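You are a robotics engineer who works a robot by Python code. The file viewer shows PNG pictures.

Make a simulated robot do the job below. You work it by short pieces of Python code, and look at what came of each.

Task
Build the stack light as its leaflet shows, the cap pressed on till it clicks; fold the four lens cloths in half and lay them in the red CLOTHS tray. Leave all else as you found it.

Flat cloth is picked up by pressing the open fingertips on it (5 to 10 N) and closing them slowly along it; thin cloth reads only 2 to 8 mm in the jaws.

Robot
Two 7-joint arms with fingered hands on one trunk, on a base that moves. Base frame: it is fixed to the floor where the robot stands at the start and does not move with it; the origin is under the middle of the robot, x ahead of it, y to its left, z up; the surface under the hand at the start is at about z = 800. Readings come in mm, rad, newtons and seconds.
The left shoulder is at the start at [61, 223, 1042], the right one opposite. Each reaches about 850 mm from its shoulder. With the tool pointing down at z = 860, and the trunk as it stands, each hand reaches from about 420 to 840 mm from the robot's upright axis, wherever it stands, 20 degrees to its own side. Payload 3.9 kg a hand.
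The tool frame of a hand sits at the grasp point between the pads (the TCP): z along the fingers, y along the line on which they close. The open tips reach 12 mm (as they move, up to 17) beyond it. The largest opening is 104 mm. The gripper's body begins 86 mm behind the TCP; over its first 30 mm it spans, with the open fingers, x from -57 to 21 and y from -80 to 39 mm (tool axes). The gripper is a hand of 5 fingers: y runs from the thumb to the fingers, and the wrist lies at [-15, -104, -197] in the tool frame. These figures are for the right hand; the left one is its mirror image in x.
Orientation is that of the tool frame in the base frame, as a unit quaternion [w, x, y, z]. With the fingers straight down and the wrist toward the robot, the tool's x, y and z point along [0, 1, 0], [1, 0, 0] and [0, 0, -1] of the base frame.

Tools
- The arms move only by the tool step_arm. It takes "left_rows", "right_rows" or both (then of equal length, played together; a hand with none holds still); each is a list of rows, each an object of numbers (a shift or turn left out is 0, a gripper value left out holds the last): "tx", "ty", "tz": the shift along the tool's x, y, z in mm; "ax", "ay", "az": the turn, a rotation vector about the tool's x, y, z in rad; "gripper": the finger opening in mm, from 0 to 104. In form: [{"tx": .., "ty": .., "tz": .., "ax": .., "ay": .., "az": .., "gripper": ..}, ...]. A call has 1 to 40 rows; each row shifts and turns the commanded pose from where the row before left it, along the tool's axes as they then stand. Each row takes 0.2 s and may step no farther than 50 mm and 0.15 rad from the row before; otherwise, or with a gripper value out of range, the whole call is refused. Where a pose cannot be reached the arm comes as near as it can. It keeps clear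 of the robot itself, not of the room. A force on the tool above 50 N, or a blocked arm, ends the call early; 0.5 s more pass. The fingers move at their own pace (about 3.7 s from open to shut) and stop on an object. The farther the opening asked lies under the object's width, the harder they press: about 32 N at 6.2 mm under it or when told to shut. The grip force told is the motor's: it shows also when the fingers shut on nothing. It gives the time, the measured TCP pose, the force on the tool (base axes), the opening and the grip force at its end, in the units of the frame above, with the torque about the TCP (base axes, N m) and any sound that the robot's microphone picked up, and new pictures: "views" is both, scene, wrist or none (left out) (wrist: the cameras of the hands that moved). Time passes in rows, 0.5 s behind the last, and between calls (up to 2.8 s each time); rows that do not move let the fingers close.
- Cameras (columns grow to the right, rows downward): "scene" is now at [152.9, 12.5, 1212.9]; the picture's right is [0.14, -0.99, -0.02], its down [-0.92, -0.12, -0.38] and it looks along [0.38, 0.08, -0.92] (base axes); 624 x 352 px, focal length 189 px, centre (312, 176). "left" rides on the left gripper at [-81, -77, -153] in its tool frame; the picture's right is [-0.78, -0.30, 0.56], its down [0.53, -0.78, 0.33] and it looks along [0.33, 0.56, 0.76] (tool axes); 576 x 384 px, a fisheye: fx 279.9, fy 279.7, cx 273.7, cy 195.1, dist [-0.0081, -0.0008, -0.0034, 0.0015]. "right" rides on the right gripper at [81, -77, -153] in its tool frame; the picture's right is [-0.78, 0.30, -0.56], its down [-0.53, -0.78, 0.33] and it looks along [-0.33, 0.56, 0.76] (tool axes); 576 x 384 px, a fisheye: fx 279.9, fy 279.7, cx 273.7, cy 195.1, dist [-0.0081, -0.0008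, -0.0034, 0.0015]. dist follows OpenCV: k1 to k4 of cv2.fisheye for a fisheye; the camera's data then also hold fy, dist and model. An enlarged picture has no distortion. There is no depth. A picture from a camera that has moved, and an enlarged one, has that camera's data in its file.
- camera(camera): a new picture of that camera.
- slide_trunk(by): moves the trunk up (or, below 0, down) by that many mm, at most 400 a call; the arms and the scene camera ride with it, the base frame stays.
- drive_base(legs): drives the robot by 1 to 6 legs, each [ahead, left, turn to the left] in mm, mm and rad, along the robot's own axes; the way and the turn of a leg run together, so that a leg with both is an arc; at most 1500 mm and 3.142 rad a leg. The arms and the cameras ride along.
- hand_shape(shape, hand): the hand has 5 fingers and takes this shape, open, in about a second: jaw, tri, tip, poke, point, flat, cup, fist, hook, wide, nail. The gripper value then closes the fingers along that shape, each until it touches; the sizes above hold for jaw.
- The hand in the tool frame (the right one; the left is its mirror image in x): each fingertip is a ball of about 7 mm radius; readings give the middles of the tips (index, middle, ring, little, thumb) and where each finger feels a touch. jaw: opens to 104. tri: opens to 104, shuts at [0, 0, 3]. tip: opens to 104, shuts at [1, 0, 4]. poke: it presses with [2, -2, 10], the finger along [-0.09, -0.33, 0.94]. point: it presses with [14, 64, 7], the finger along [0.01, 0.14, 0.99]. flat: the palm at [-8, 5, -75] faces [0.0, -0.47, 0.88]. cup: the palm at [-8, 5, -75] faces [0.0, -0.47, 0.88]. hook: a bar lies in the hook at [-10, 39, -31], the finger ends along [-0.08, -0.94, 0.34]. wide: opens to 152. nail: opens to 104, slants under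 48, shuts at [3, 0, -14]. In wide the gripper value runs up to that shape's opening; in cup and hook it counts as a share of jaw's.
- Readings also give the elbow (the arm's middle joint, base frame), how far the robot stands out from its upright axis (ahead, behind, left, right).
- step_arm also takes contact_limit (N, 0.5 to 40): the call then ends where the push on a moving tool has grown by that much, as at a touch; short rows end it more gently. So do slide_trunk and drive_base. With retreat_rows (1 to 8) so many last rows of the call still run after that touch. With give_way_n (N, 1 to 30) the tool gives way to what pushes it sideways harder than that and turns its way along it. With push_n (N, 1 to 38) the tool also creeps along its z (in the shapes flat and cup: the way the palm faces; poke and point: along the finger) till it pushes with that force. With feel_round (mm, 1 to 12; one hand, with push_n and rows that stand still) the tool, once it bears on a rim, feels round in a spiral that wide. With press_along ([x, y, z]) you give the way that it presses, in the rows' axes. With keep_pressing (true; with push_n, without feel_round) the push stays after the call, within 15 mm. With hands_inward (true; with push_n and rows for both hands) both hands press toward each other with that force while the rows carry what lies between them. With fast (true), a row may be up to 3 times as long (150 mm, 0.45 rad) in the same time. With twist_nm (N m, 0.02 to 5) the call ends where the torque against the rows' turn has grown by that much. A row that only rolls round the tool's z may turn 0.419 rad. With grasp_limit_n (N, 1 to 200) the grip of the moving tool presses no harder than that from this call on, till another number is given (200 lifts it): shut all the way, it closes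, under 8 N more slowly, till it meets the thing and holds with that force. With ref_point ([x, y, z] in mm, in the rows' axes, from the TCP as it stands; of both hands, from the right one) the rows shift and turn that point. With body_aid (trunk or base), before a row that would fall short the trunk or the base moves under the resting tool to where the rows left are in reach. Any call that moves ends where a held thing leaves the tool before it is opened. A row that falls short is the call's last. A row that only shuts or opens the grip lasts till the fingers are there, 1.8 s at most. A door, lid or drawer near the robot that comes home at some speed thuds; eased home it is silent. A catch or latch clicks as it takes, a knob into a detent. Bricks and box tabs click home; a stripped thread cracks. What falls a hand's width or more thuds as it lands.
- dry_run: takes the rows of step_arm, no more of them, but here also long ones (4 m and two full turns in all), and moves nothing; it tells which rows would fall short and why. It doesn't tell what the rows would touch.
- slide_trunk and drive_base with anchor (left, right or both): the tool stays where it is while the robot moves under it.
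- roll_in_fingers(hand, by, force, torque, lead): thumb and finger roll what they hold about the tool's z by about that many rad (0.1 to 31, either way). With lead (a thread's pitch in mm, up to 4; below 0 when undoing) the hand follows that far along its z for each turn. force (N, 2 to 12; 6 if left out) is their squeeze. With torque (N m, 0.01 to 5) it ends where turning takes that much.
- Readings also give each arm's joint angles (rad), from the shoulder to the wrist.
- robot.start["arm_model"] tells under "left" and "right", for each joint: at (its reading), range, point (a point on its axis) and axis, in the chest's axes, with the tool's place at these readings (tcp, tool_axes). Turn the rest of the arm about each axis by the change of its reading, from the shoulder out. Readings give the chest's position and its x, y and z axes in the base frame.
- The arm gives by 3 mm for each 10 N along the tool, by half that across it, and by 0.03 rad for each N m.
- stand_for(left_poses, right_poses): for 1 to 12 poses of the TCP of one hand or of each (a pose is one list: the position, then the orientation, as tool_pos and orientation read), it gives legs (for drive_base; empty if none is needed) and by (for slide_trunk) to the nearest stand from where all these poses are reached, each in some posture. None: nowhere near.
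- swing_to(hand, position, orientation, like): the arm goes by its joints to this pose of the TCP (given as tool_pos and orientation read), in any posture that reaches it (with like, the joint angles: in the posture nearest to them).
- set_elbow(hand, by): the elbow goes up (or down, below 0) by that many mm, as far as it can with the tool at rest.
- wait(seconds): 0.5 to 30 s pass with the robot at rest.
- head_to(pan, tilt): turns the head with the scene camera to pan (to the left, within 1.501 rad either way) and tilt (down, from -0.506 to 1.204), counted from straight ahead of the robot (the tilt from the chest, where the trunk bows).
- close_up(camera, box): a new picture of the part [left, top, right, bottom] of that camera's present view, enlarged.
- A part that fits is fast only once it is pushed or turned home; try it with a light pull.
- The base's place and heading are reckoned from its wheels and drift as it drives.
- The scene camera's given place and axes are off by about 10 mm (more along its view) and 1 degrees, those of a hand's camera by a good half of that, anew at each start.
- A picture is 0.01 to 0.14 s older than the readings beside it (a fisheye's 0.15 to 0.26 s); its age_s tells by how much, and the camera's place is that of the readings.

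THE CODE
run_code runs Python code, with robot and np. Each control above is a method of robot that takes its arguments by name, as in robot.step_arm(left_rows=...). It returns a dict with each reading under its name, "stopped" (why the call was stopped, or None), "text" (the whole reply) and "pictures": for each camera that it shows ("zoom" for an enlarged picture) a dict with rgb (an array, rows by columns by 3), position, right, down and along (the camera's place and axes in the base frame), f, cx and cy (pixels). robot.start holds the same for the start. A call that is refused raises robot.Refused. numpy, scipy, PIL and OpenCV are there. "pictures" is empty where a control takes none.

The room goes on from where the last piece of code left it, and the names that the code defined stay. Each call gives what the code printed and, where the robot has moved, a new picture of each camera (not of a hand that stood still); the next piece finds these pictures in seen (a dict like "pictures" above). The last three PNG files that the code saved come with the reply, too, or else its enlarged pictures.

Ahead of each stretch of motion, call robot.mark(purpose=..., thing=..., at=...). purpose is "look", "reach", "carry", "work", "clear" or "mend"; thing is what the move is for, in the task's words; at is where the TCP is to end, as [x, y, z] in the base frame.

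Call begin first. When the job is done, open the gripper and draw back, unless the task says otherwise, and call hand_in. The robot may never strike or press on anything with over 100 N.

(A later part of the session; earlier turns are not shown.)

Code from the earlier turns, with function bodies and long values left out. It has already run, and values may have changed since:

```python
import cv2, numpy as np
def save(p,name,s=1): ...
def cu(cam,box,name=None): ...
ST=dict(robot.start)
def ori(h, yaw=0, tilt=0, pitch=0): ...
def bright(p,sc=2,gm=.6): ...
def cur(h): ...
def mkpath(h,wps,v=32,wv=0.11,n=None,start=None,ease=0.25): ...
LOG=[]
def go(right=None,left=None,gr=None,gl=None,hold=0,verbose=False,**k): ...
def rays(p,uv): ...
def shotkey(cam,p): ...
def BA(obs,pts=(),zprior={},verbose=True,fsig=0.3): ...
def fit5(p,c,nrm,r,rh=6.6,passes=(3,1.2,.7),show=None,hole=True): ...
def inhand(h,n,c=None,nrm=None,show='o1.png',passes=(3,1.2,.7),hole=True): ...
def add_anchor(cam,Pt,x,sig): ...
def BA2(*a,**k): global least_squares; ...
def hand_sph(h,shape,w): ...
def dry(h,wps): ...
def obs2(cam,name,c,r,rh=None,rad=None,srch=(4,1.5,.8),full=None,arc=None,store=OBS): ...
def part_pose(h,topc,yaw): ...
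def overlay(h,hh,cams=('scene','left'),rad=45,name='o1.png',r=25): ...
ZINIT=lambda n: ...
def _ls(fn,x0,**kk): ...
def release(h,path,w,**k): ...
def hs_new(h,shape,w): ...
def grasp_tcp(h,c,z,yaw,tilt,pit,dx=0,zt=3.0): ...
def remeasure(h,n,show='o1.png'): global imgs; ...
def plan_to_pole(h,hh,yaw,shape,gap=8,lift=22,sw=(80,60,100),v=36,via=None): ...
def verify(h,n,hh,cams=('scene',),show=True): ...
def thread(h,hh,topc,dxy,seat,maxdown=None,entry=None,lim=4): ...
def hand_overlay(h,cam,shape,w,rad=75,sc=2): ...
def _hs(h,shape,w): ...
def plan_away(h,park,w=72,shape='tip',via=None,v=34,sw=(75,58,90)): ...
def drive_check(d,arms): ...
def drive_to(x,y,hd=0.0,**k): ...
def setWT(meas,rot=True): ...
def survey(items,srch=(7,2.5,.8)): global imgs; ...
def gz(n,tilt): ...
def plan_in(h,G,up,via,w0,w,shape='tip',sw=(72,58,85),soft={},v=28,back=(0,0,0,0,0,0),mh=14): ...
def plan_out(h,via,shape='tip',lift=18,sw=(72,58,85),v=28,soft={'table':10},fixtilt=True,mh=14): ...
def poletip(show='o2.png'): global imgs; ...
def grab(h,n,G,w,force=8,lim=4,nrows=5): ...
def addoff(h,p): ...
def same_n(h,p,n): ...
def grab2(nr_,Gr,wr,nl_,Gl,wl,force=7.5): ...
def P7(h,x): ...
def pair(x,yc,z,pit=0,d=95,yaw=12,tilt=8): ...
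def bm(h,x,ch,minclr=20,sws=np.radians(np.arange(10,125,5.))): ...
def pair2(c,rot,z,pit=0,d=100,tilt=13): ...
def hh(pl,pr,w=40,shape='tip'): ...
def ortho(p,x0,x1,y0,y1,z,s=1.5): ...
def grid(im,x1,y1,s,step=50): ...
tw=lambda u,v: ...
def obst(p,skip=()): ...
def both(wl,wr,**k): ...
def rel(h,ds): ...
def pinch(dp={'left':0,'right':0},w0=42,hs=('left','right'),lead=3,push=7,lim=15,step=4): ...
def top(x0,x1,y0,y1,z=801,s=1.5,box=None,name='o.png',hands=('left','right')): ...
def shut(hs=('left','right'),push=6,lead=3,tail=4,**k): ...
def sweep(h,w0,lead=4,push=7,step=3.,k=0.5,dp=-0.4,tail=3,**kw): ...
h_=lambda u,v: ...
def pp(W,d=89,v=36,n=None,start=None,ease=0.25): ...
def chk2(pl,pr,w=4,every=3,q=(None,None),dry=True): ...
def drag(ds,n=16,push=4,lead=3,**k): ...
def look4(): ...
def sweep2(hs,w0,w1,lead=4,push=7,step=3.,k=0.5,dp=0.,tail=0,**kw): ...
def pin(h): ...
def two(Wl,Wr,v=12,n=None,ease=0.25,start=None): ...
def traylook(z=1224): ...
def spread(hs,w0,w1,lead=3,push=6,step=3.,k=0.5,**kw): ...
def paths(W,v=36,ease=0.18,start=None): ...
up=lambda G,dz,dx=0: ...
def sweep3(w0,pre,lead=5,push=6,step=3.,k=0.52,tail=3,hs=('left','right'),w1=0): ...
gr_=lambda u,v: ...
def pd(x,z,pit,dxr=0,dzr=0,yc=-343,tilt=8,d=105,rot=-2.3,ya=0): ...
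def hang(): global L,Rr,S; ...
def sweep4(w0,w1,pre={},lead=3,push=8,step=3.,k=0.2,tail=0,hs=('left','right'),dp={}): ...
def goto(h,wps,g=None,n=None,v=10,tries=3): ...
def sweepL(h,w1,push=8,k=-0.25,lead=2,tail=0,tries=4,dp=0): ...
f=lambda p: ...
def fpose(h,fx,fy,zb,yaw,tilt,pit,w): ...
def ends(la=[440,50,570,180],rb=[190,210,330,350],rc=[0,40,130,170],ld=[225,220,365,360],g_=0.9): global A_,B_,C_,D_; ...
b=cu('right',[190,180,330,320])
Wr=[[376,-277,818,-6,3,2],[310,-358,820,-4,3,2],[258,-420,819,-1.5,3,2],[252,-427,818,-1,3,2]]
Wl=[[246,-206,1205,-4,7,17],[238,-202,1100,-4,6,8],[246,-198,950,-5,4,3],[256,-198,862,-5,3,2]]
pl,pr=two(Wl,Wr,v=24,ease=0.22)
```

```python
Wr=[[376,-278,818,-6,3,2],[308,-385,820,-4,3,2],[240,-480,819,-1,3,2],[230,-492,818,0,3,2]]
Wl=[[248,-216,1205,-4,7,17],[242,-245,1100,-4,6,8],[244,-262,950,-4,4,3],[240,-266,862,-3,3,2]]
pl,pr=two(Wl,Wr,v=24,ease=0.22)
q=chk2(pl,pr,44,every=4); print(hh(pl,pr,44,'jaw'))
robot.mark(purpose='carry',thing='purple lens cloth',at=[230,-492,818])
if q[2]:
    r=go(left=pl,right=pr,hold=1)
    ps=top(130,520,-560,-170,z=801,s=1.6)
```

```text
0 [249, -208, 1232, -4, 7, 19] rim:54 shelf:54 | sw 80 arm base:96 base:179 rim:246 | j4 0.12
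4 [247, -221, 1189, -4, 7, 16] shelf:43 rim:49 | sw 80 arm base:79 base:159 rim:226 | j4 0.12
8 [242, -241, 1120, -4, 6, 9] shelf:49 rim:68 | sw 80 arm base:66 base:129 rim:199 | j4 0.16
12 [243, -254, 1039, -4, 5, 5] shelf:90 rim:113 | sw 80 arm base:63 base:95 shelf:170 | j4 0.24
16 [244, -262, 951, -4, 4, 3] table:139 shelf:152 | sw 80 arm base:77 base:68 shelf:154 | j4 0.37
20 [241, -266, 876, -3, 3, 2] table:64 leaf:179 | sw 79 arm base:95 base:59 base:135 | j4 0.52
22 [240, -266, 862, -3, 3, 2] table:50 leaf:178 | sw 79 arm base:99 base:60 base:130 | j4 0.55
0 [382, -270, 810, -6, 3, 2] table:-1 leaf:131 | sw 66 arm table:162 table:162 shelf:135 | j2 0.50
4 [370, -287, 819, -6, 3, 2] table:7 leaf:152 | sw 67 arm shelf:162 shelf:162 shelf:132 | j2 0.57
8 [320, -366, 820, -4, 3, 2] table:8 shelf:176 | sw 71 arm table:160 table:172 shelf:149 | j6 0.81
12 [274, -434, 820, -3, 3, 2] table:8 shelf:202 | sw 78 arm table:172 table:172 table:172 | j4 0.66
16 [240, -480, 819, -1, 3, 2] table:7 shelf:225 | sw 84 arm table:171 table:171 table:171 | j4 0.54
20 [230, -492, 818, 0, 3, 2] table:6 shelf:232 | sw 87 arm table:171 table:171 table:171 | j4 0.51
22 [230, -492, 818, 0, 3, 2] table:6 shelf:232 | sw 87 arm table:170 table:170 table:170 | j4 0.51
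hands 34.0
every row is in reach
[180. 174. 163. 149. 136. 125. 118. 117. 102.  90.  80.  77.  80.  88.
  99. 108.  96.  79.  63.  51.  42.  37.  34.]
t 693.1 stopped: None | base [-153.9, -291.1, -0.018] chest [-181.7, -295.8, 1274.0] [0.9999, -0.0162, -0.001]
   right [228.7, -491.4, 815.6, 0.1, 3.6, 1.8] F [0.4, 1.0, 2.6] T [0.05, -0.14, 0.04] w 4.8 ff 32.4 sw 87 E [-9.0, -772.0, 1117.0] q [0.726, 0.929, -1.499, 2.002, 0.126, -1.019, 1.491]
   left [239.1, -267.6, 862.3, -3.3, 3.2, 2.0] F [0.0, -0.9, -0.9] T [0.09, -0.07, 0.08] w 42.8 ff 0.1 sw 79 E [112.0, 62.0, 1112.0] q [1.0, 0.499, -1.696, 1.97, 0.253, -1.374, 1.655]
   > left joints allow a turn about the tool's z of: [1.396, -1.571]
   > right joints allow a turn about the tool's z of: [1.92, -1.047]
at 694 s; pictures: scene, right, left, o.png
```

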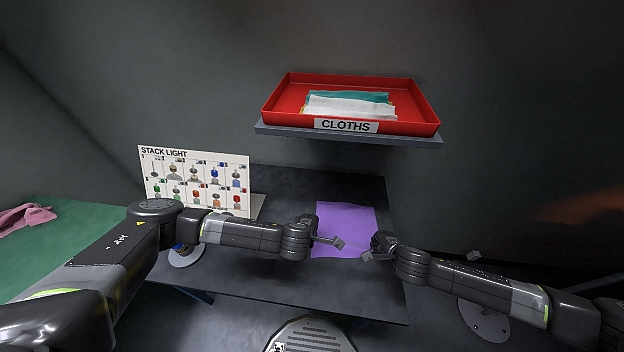

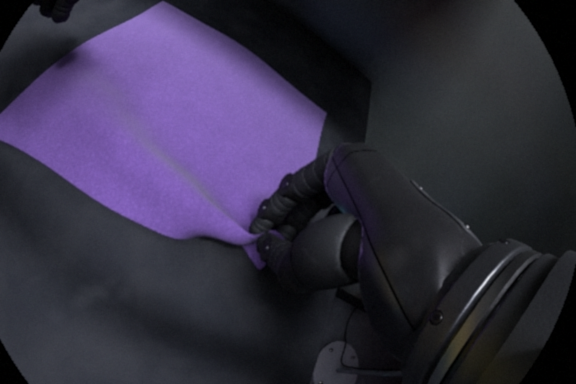

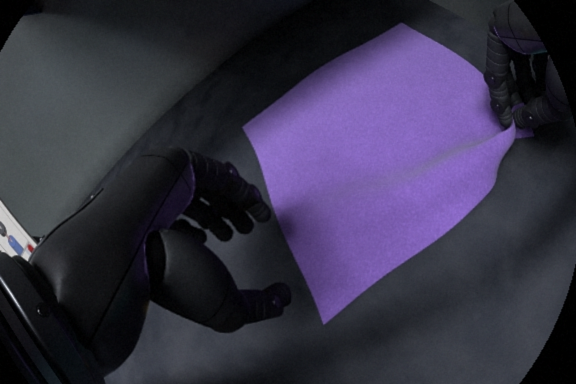

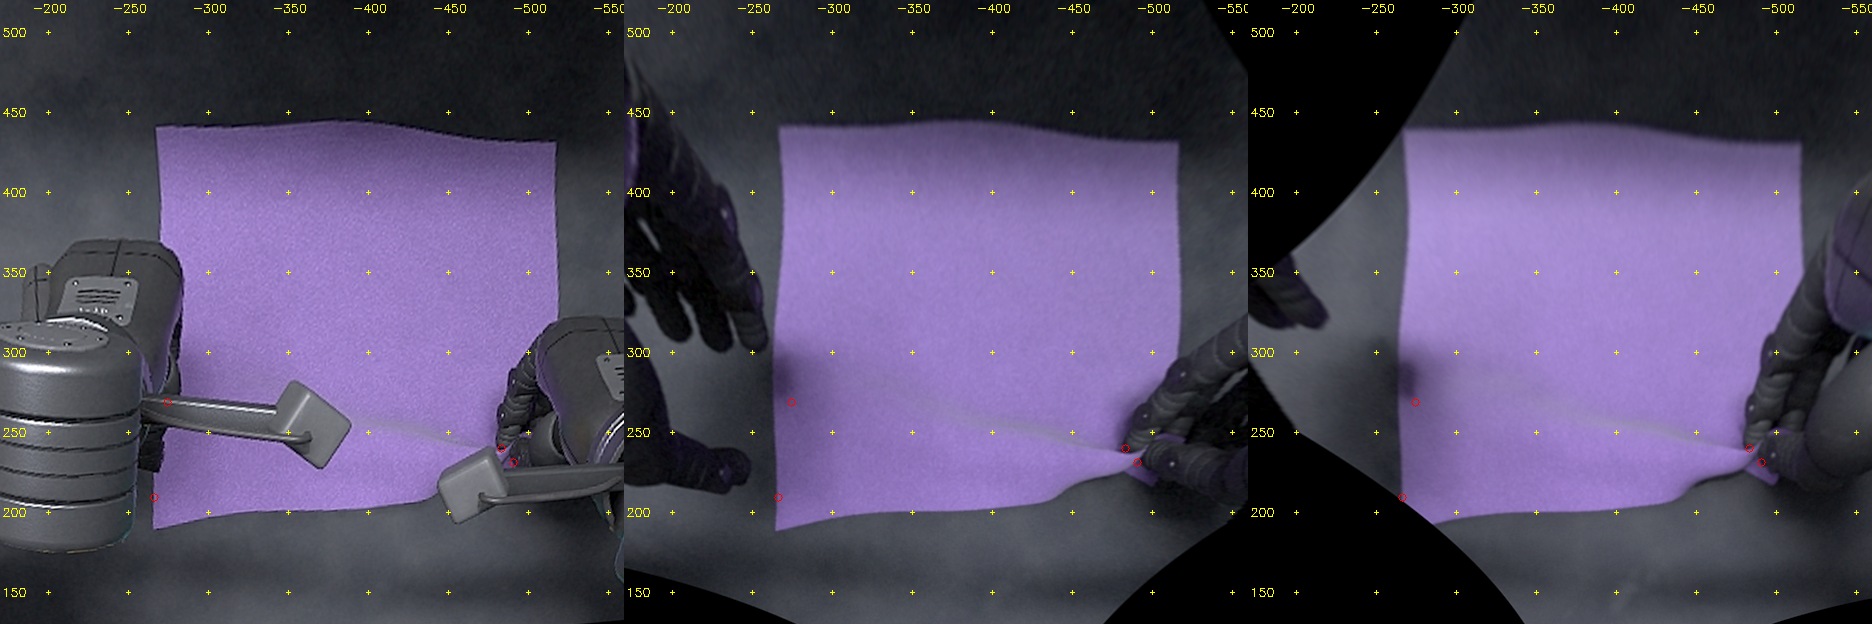

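```python
import inspect
print(cur('left'),cur('right'))
look4()
```

```text
[ 239.1        -267.6         862.3          -3.26745165    3.18495234
    2.03697484] [ 2.28700000e+02 -4.91400000e+02  8.15600000e+02  1.06525074e-01
  3.56298037e+00  1.78606333e+00]
at 697 s; pictures: z.png
```

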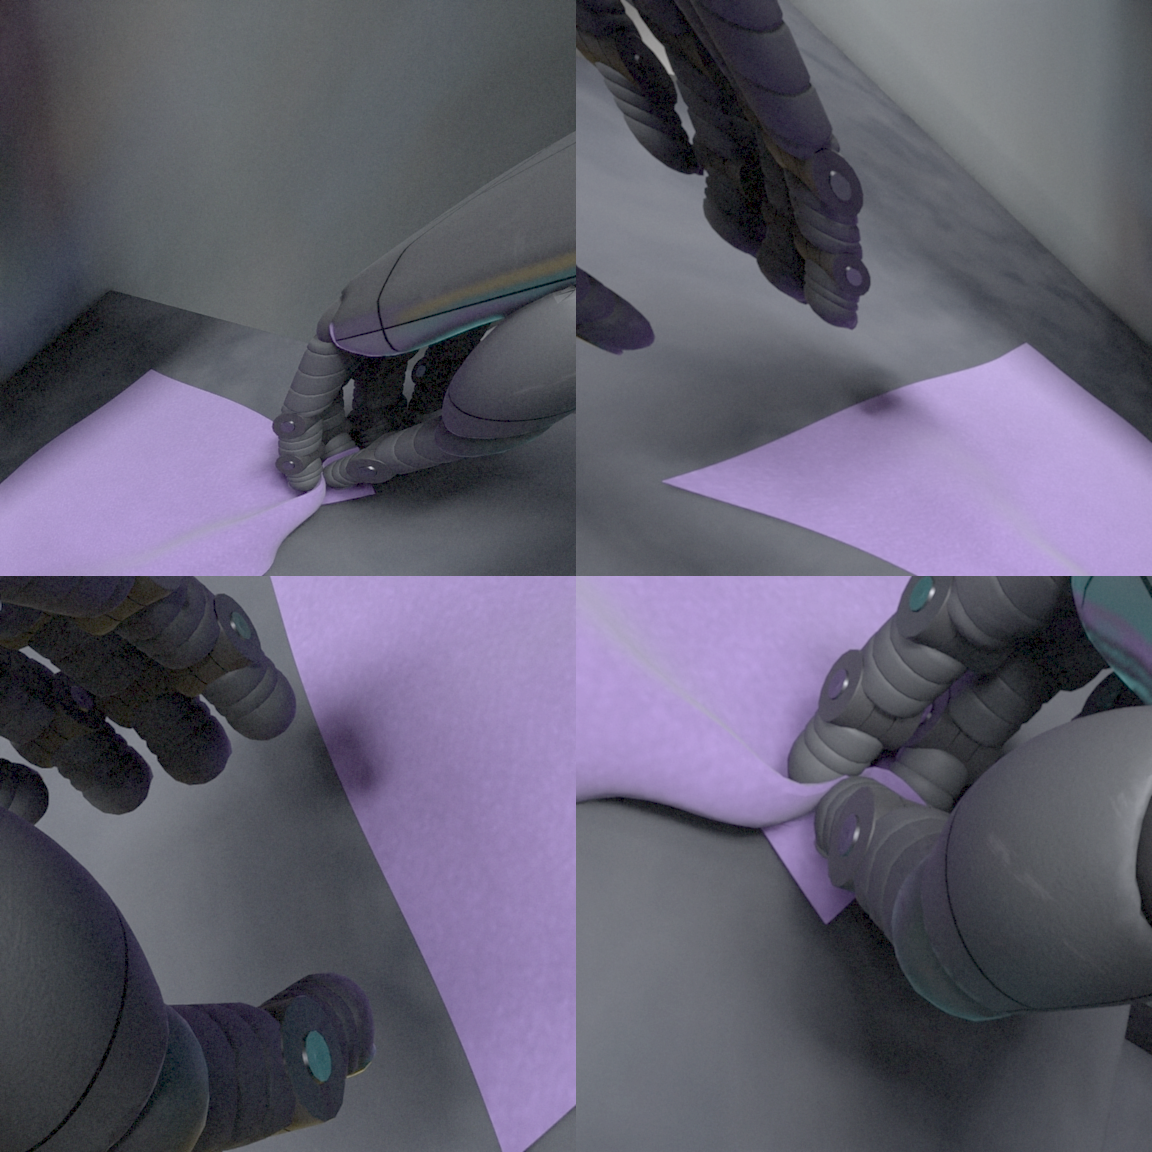

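```python
ps=top(150,470,-560,-220,z=801,s=1.4)
print(ST['left_fingertips'],ST['left_grip_width'])
```

```text
[[-5.2, 29.5, 4.1], [10.6, 29.1, 3.9], [28.3, 30.5, -0.5], [42.6, 30.9, -11.9], [-0.5, -29.9, 2.8]] 42.8
at 697 s; pictures: o.png
```

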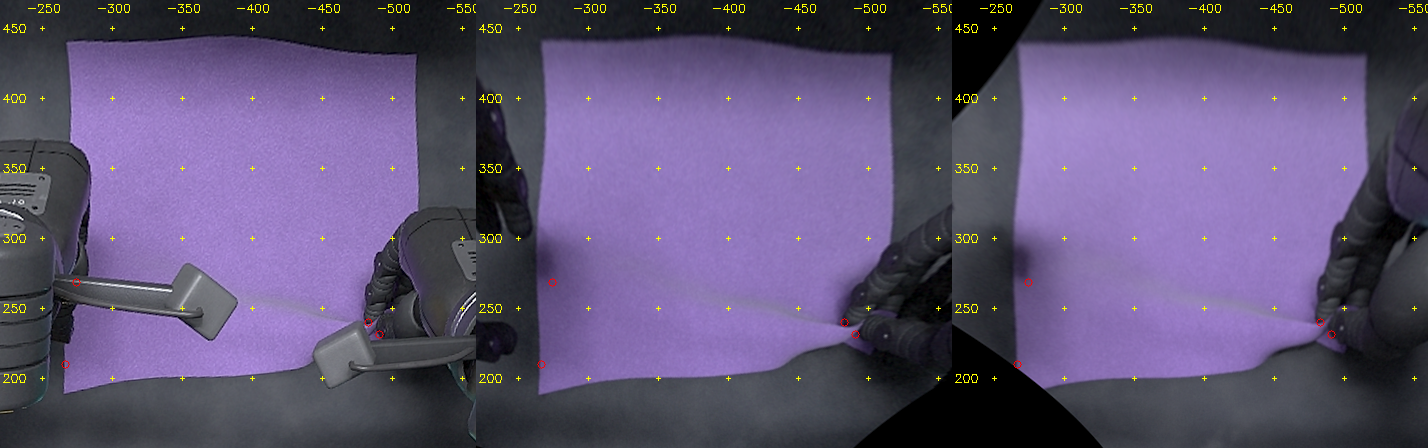

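```python
tl=np.array([220.5,-281,818,1.5,3,2]); tr=cur('right')+[-2,0,18,0,0,0]
R=ori('left',*tl[3:]); print([np.round(tl[:3]+R@np.array(t),1) for t in ST['left_fingertips']])
pl,pr=two([tl+[1,1,14,0,0,0],tl],[tr,tr],v=12)
ql,qr,ok=chk2(pl,pr,44,every=2)
if ok:
    robot.mark(purpose='reach',thing='purple lens cloth',at=[float(v) for v in tl[:3]])
    r=go(left=pl,right=pr)
    print(cur('left'),cur('right')); look4(); ps=top(150,350,-540,-220,z=801,s=1.5)
```

```text
[array([ 250.2, -285.6,  815.2]), array([ 249.5, -269.9,  814.6]), array([ 250.3, -251.9,  818.1]), array([ 249.9, -237.1,  828.7]), array([ 190.7, -282.4,  814.2])]
0 [239, -268, 862, -3, 3, 2] table:51 leaf:180 | sw 79 arm base:102 base:60 base:129 | j4 0.55
2 [229, -274, 851, 0, 3, 2] table:39 leaf:186 | sw 76 arm base:113 base:67 base:127 | j4 0.56
4 [222, -280, 833, 1, 3, 2] table:21 leaf:191 | sw 75 arm base:123 base:75 base:126 | j6 0.57
6 [220, -281, 818, 2, 3, 2] table:6 leaf:190 | sw 75 arm base:127 base:78 base:124 | j6 0.59
0 [229, -491, 816, 0, 4, 2] table:4 shelf:234 | sw 87 arm table:168 table:168 table:168 | j4 0.52
2 [227, -491, 827, 0, 4, 2] table:15 shelf:228 | sw 86 arm table:179 table:179 table:179 | j4 0.48
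4 [227, -491, 834, 0, 4, 2] table:22 shelf:224 | sw 86 arm table:186 table:186 table:186 | j4 0.46
6 [227, -491, 834, 0, 4, 2] table:22 shelf:224 | sw 86 arm table:186 table:186 table:186 | j4 0.46
hands 2.0
every row is in reach
t 699.3 stopped: None | base [-153.9, -291.1, -0.018] chest [-181.7, -296.4, 1272.3] [0.9999, -0.0162, -0.0011]
   right [226.4, -491.4, 832.2, 0.0, 3.5, 1.5] F [-0.7, -0.6, -0.3] T [0.1, -0.11, 0.03] w 4.6 ff 31.8 sw 86 E [-9.0, -776.0, 1122.0] q [0.747, 0.951, -1.487, 2.058, 0.162, -1.059, 1.473]
   left [220.4, -281.3, 818.8, 1.6, 2.9, 1.9] F [-0.4, 0.1, -1.2] T [-0.04, -0.12, 0.0] w 42.8 ff 0.0 sw 75 E [104.0, 37.0, 1082.0] q [0.911, 0.414, -1.74, 1.88, 0.159, -1.424, 1.772]
   > left joints allow a turn about the tool's z of: [6.283, -1.571]
   > right joints allow a turn about the tool's z of: [1.92, -1.047]
[ 220.4        -281.3         818.8           1.58975775    2.94533578
    1.90531638] [ 2.26400000e+02 -4.91400000e+02  8.32200000e+02  3.41815050e-02
  3.48568076e+00  1.54180997e+00]
at 699 s; pictures: scene, right, left, z.png, o.png
```

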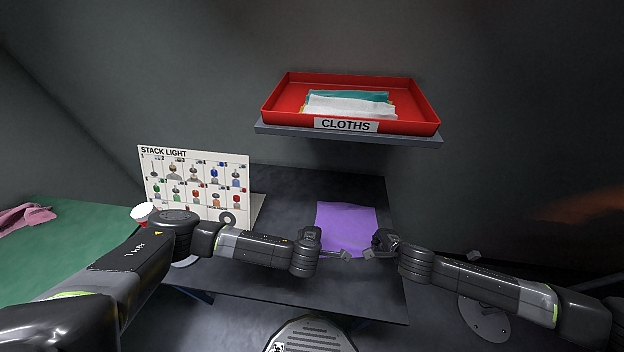

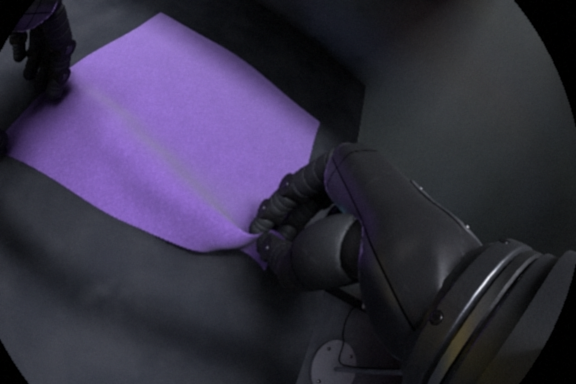

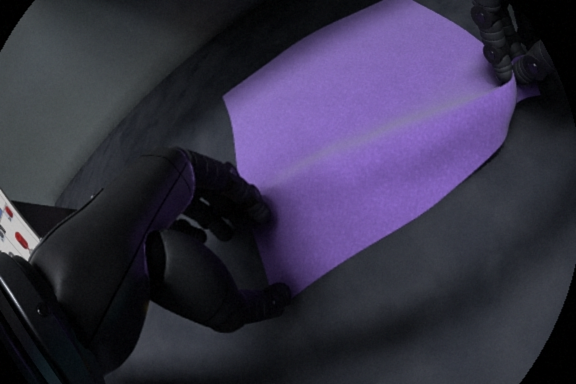

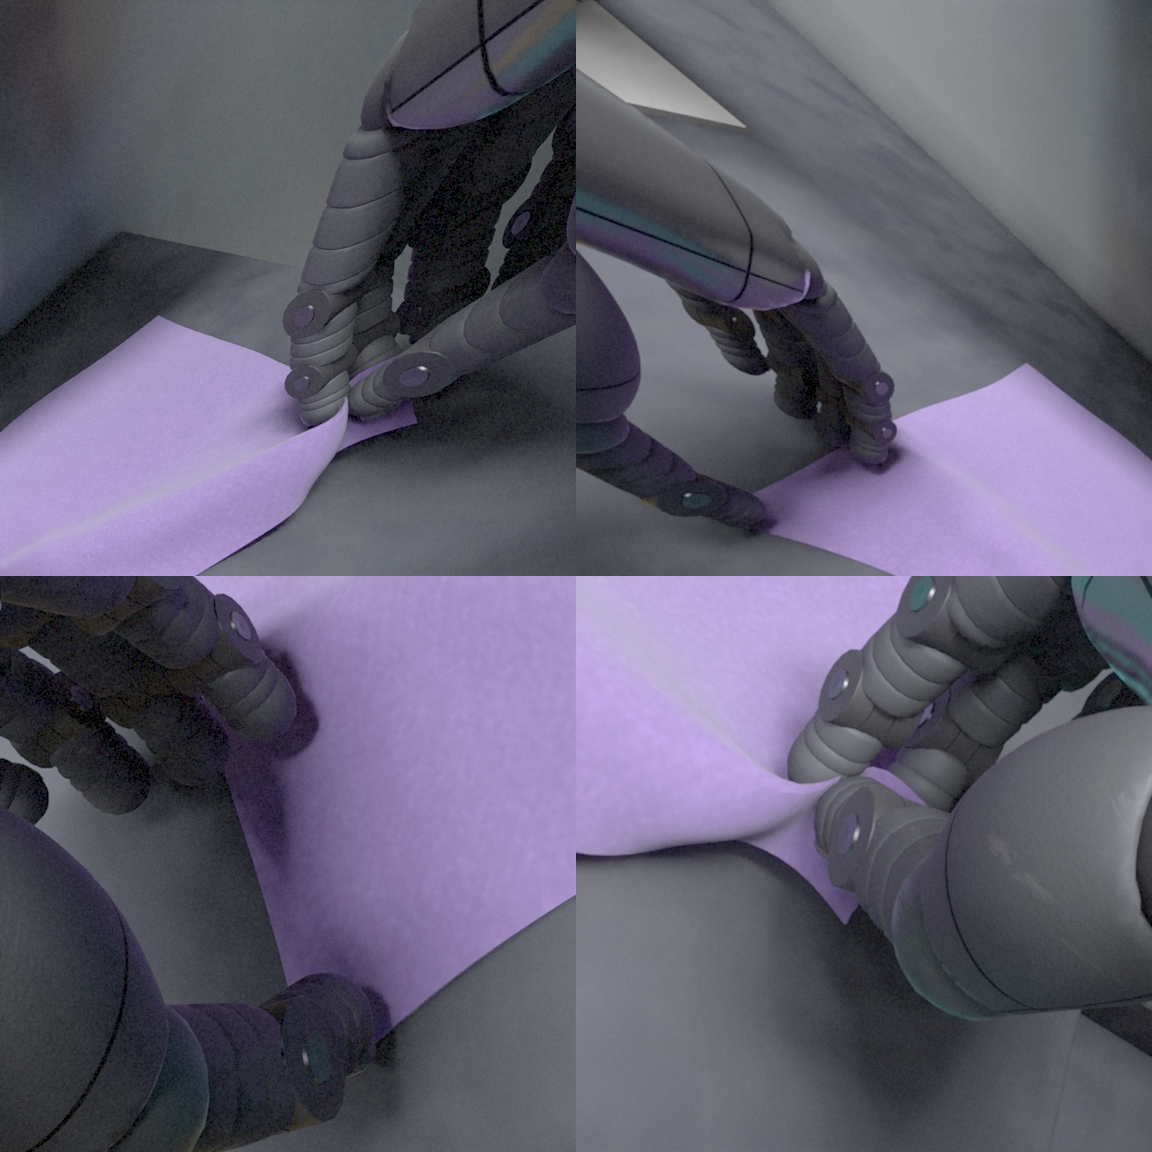

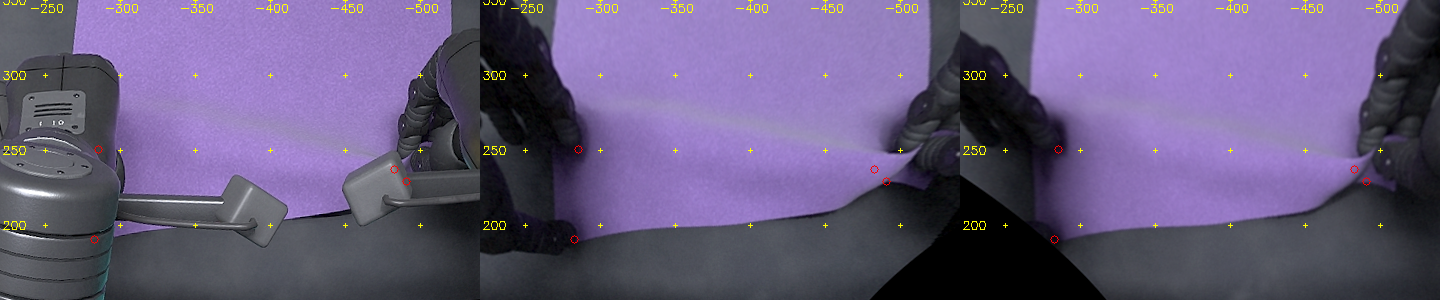

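```python
robot.mark(purpose='reach',thing='purple lens cloth',at=[211.,-281.,812.])
r=sweep4(42,24,pre={'left':[-1.5,0,-4,0,0,0]},lead=4,push=7,k=0.45,hs=('left',),dp={'left':0.8})
if r['stopped'] and ST['left_grip_width']>28:
    r=sweepL('left',24,push=7,k=0.45,lead=2,dp=0.4)
look4()
```

```text
t 702.5 stopped: stopped in row 10 (left hand): the held thing left the tool; the commanded pose is now the measured one | base [-153.9, -291.1, -0.018] chest [-181.7, -296.5, 1272.3] [0.9999, -0.0162, -0.0011]
   left [216.0, -282.4, 812.8, 1.6, 2.6, 3.2] F [2.5, 0.0, 2.9] T [0.04, -0.02, 0.03] w 22.3 ff 0.1 sw 74 E [99.0, 34.0, 1075.0] q [0.885, 0.407, -1.747, 1.876, 0.108, -1.436, 1.784]
   > left joints allow a turn about the tool's z of: [6.283, -1.571]
   > stopped in row 10 (left hand): the held thing left the tool; the commanded pose is now the measured one
at 703 s; pictures: scene, left, z.png
```

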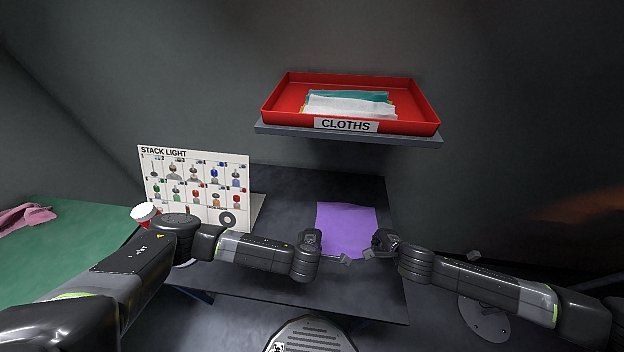

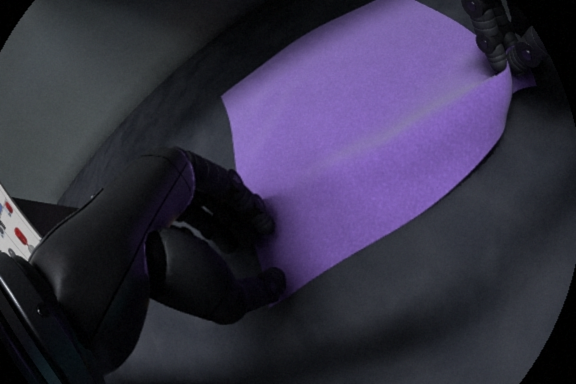

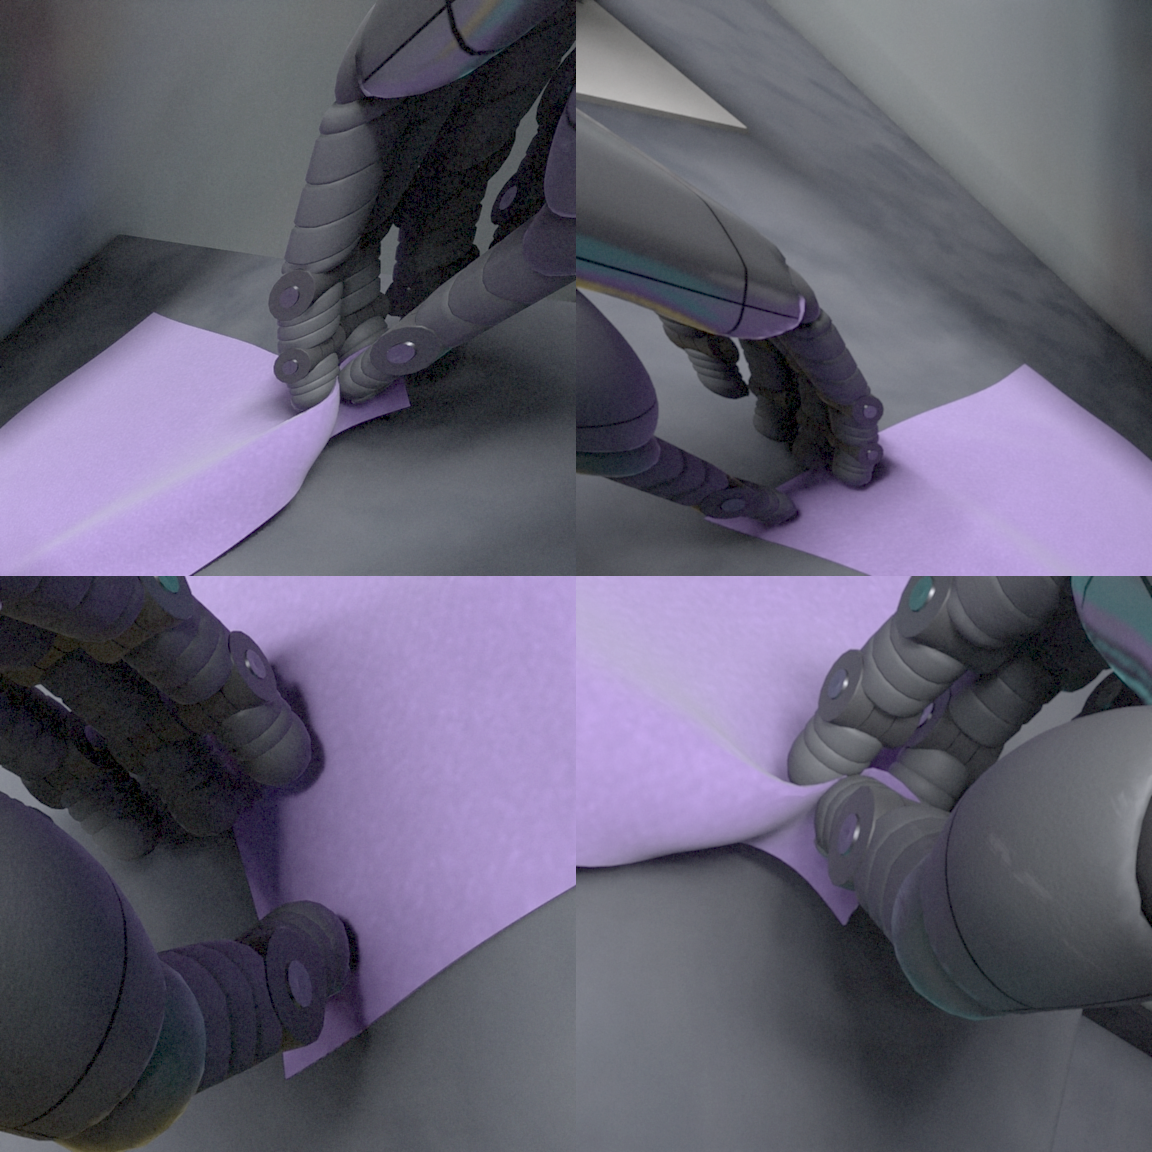

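```python
ps=top(160,300,-350,-230,z=801.5,s=3.5)
print(LOG[-1]['text'])
a=cur('left');R=ori('left',*a[3:]); print([np.round(a[:3]+R@np.array(t),1) for t in ST['left_fingertips']])
```

```text
clock: 702.5
left_tool_pos: [216.0, -282.4, 812.8]
left_orientation: [0.036, 0.697, 0.716, 0.004]
left_wrist_force: [2.5, 0.0, 2.9]
left_torque: [0.04, -0.02, 0.03]
left_grip_width: 22.3
left_finger_force: 0.1
left_shape: jaw
left_fingertips: [[-6.6, 18.8, 4.2], [10.7, 18.0, 3.8], [27.4, 19.6, 0.0], [42.5, 22.7, -12.2], [-0.4, -17.0, 2.4]]
left_joint angles: [0.885, 0.407, -1.747, 1.876, 0.108, -1.436, 1.784]
left_elbow: [99.0, 34.0, 1075.0]
right_tool_pos: [226.5, -491.1, 832.1]
right_orientation: [-0.012, 0.706, 0.707, 0.031]
right_wrist_force: [-0.9, -0.4, -0.2]
right_torque: [0.07, -0.13, 0.0]
right_grip_width: 4.6
right_finger_force: 31.9
right_shape: jaw
right_fingertips: [[8.0, 10.6, 3.6], [-11.0, 10.3, 2.2], [-26.9, 5.8, -0.6], [-43.1, 7.7, -11.9], [0.4, 2.5, -1.1]]
right_joint angles: [0.747, 0.949, -1.487, 2.058, 0.162, -1.059, 1.473]
right_elbow: [-9.0, -776.0, 1122.0]
left joints allow a turn about the tool's z of: [6.283, -1.571]
trunk travel left (down, up): [-387.0, 5.0]
robot x, y, heading: [-153.9, -291.1, -0.018]
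stands out: [430.0, 300.0, 400.0, 540.0]
chest position: [-181.7, -296.5, 1272.3]
chest axes: [[0.9999, -0.0162, -0.0011], [0.0162, 0.9999, 0.0009], [0.0011, -0.001, 1.0]]
head pan, tilt: [0.098, 0.798]
stopped in row 10 (left hand): the held thing left the tool; the commanded pose is now the measured one
[array([ 235.2, -288.6,  810. ]), array([ 233.9, -271.4,  809.5]), array([ 234.9, -254.5,  812.6]), array([ 236.9, -238.8,  824.3]), array([ 199.2, -283.4,  809.5])]
at 706 s; pictures: o.png
```

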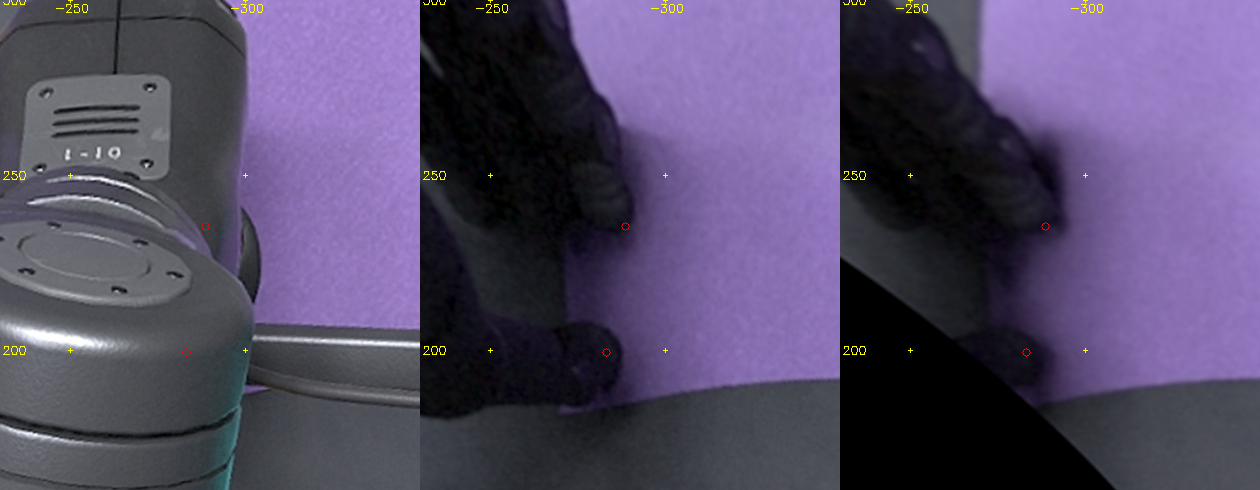

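```python
t=cur('right')+[-4,3,28,0,0,0]
robot.mark(purpose='work',thing='purple lens cloth',at=[float(v) for v in t[:3]])
r=goto('right',[t],n=4)
print(ST['left_wrist_force']); look4()
```

```text
t 707.6 stopped: None | base [-153.9, -291.1, -0.018] chest [-181.9, -296.3, 1272.4] [0.9999, -0.0162, -0.001]
   right [222.8, -488.0, 860.3, 0.0, 3.5, 1.7] F [-0.5, -0.2, -0.2] T [0.06, -0.09, 0.01] w 4.6 ff 32.2 sw 85 E [-9.0, -781.0, 1131.0] q [0.777, 0.974, -1.463, 2.138, 0.215, -1.124, 1.449]
   > right joints allow a turn about the tool's z of: [1.745, -0.873]
[1.7, 0.3, 4.8]
at 708 s; pictures: scene, right, z.png
```

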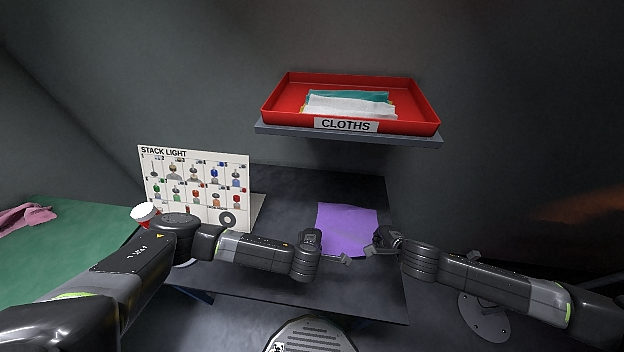

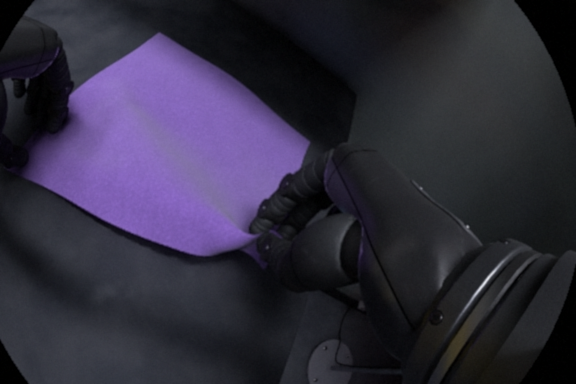

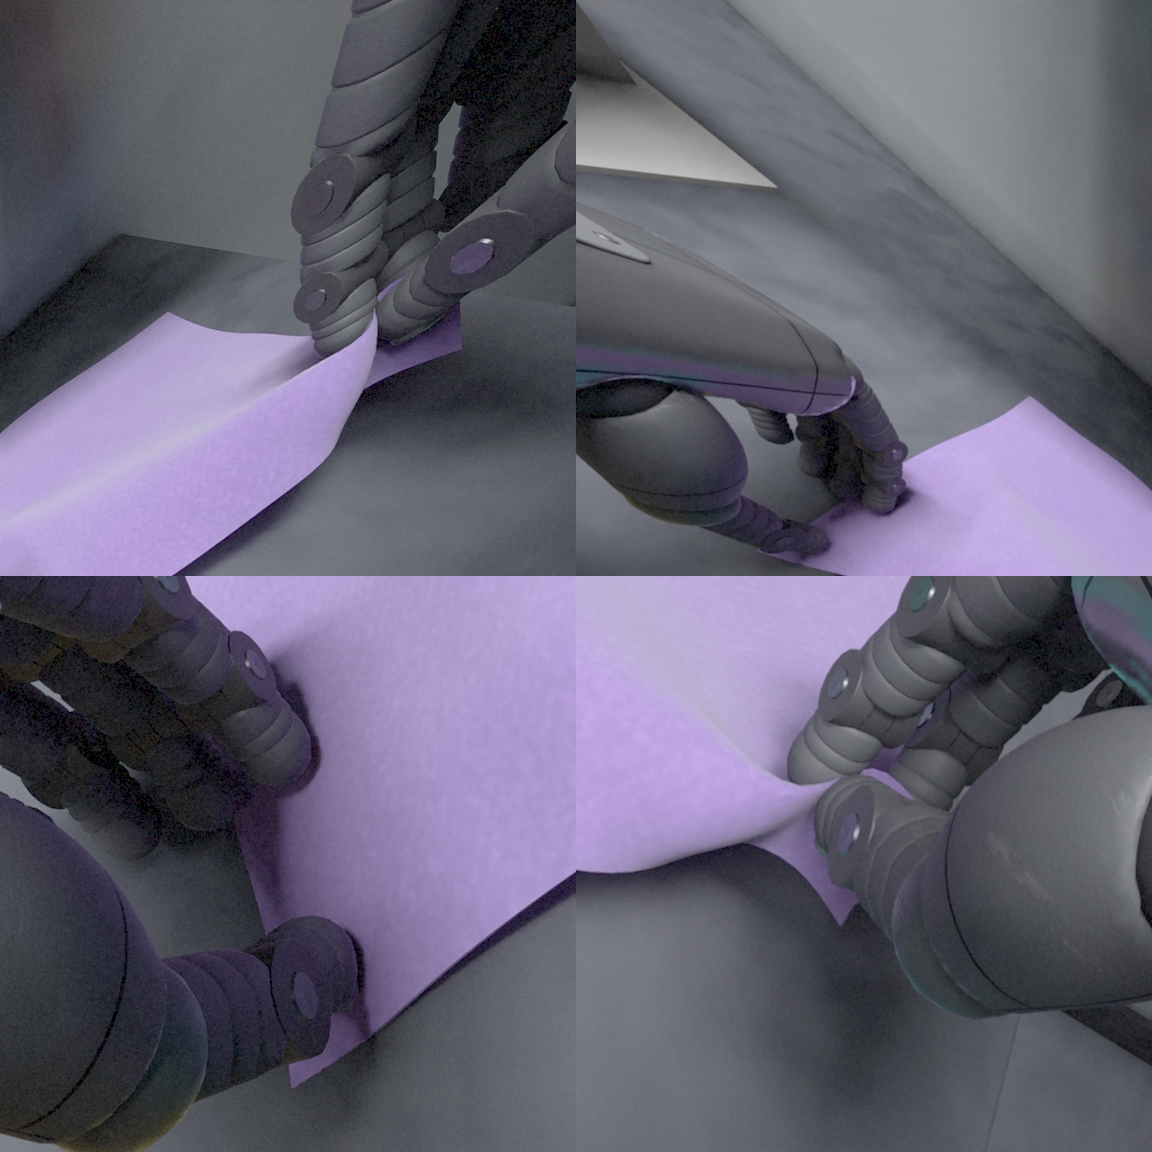

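```python
robot.mark(purpose='reach',thing='purple lens cloth',at=[214.,-282.,812.])
r=sweepL('left',12,push=8.5,k=0.15,lead=3,tail=0)
look4()
```

```text
t 710.3 stopped: None | base [-153.9, -291.0, -0.018] chest [-183.0, -295.9, 1272.3] [0.9999, -0.0161, -0.0001]
   left_touch [None, None, None, None, [-3.9, -9.3, 11.2]]
   left [214.6, -282.6, 811.1, 1.6, 2.9, 3.4] F [0.2, 1.2, 11.9] T [0.11, 0.01, 0.06] w 10.1 ff 0.1 sw 73 E [98.0, 34.0, 1073.0] q [0.876, 0.403, -1.747, 1.871, 0.098, -1.435, 1.785]
   > left joints allow a turn about the tool's z of: [6.283, -1.571]
at 711 s; pictures: scene, left, z.png
```

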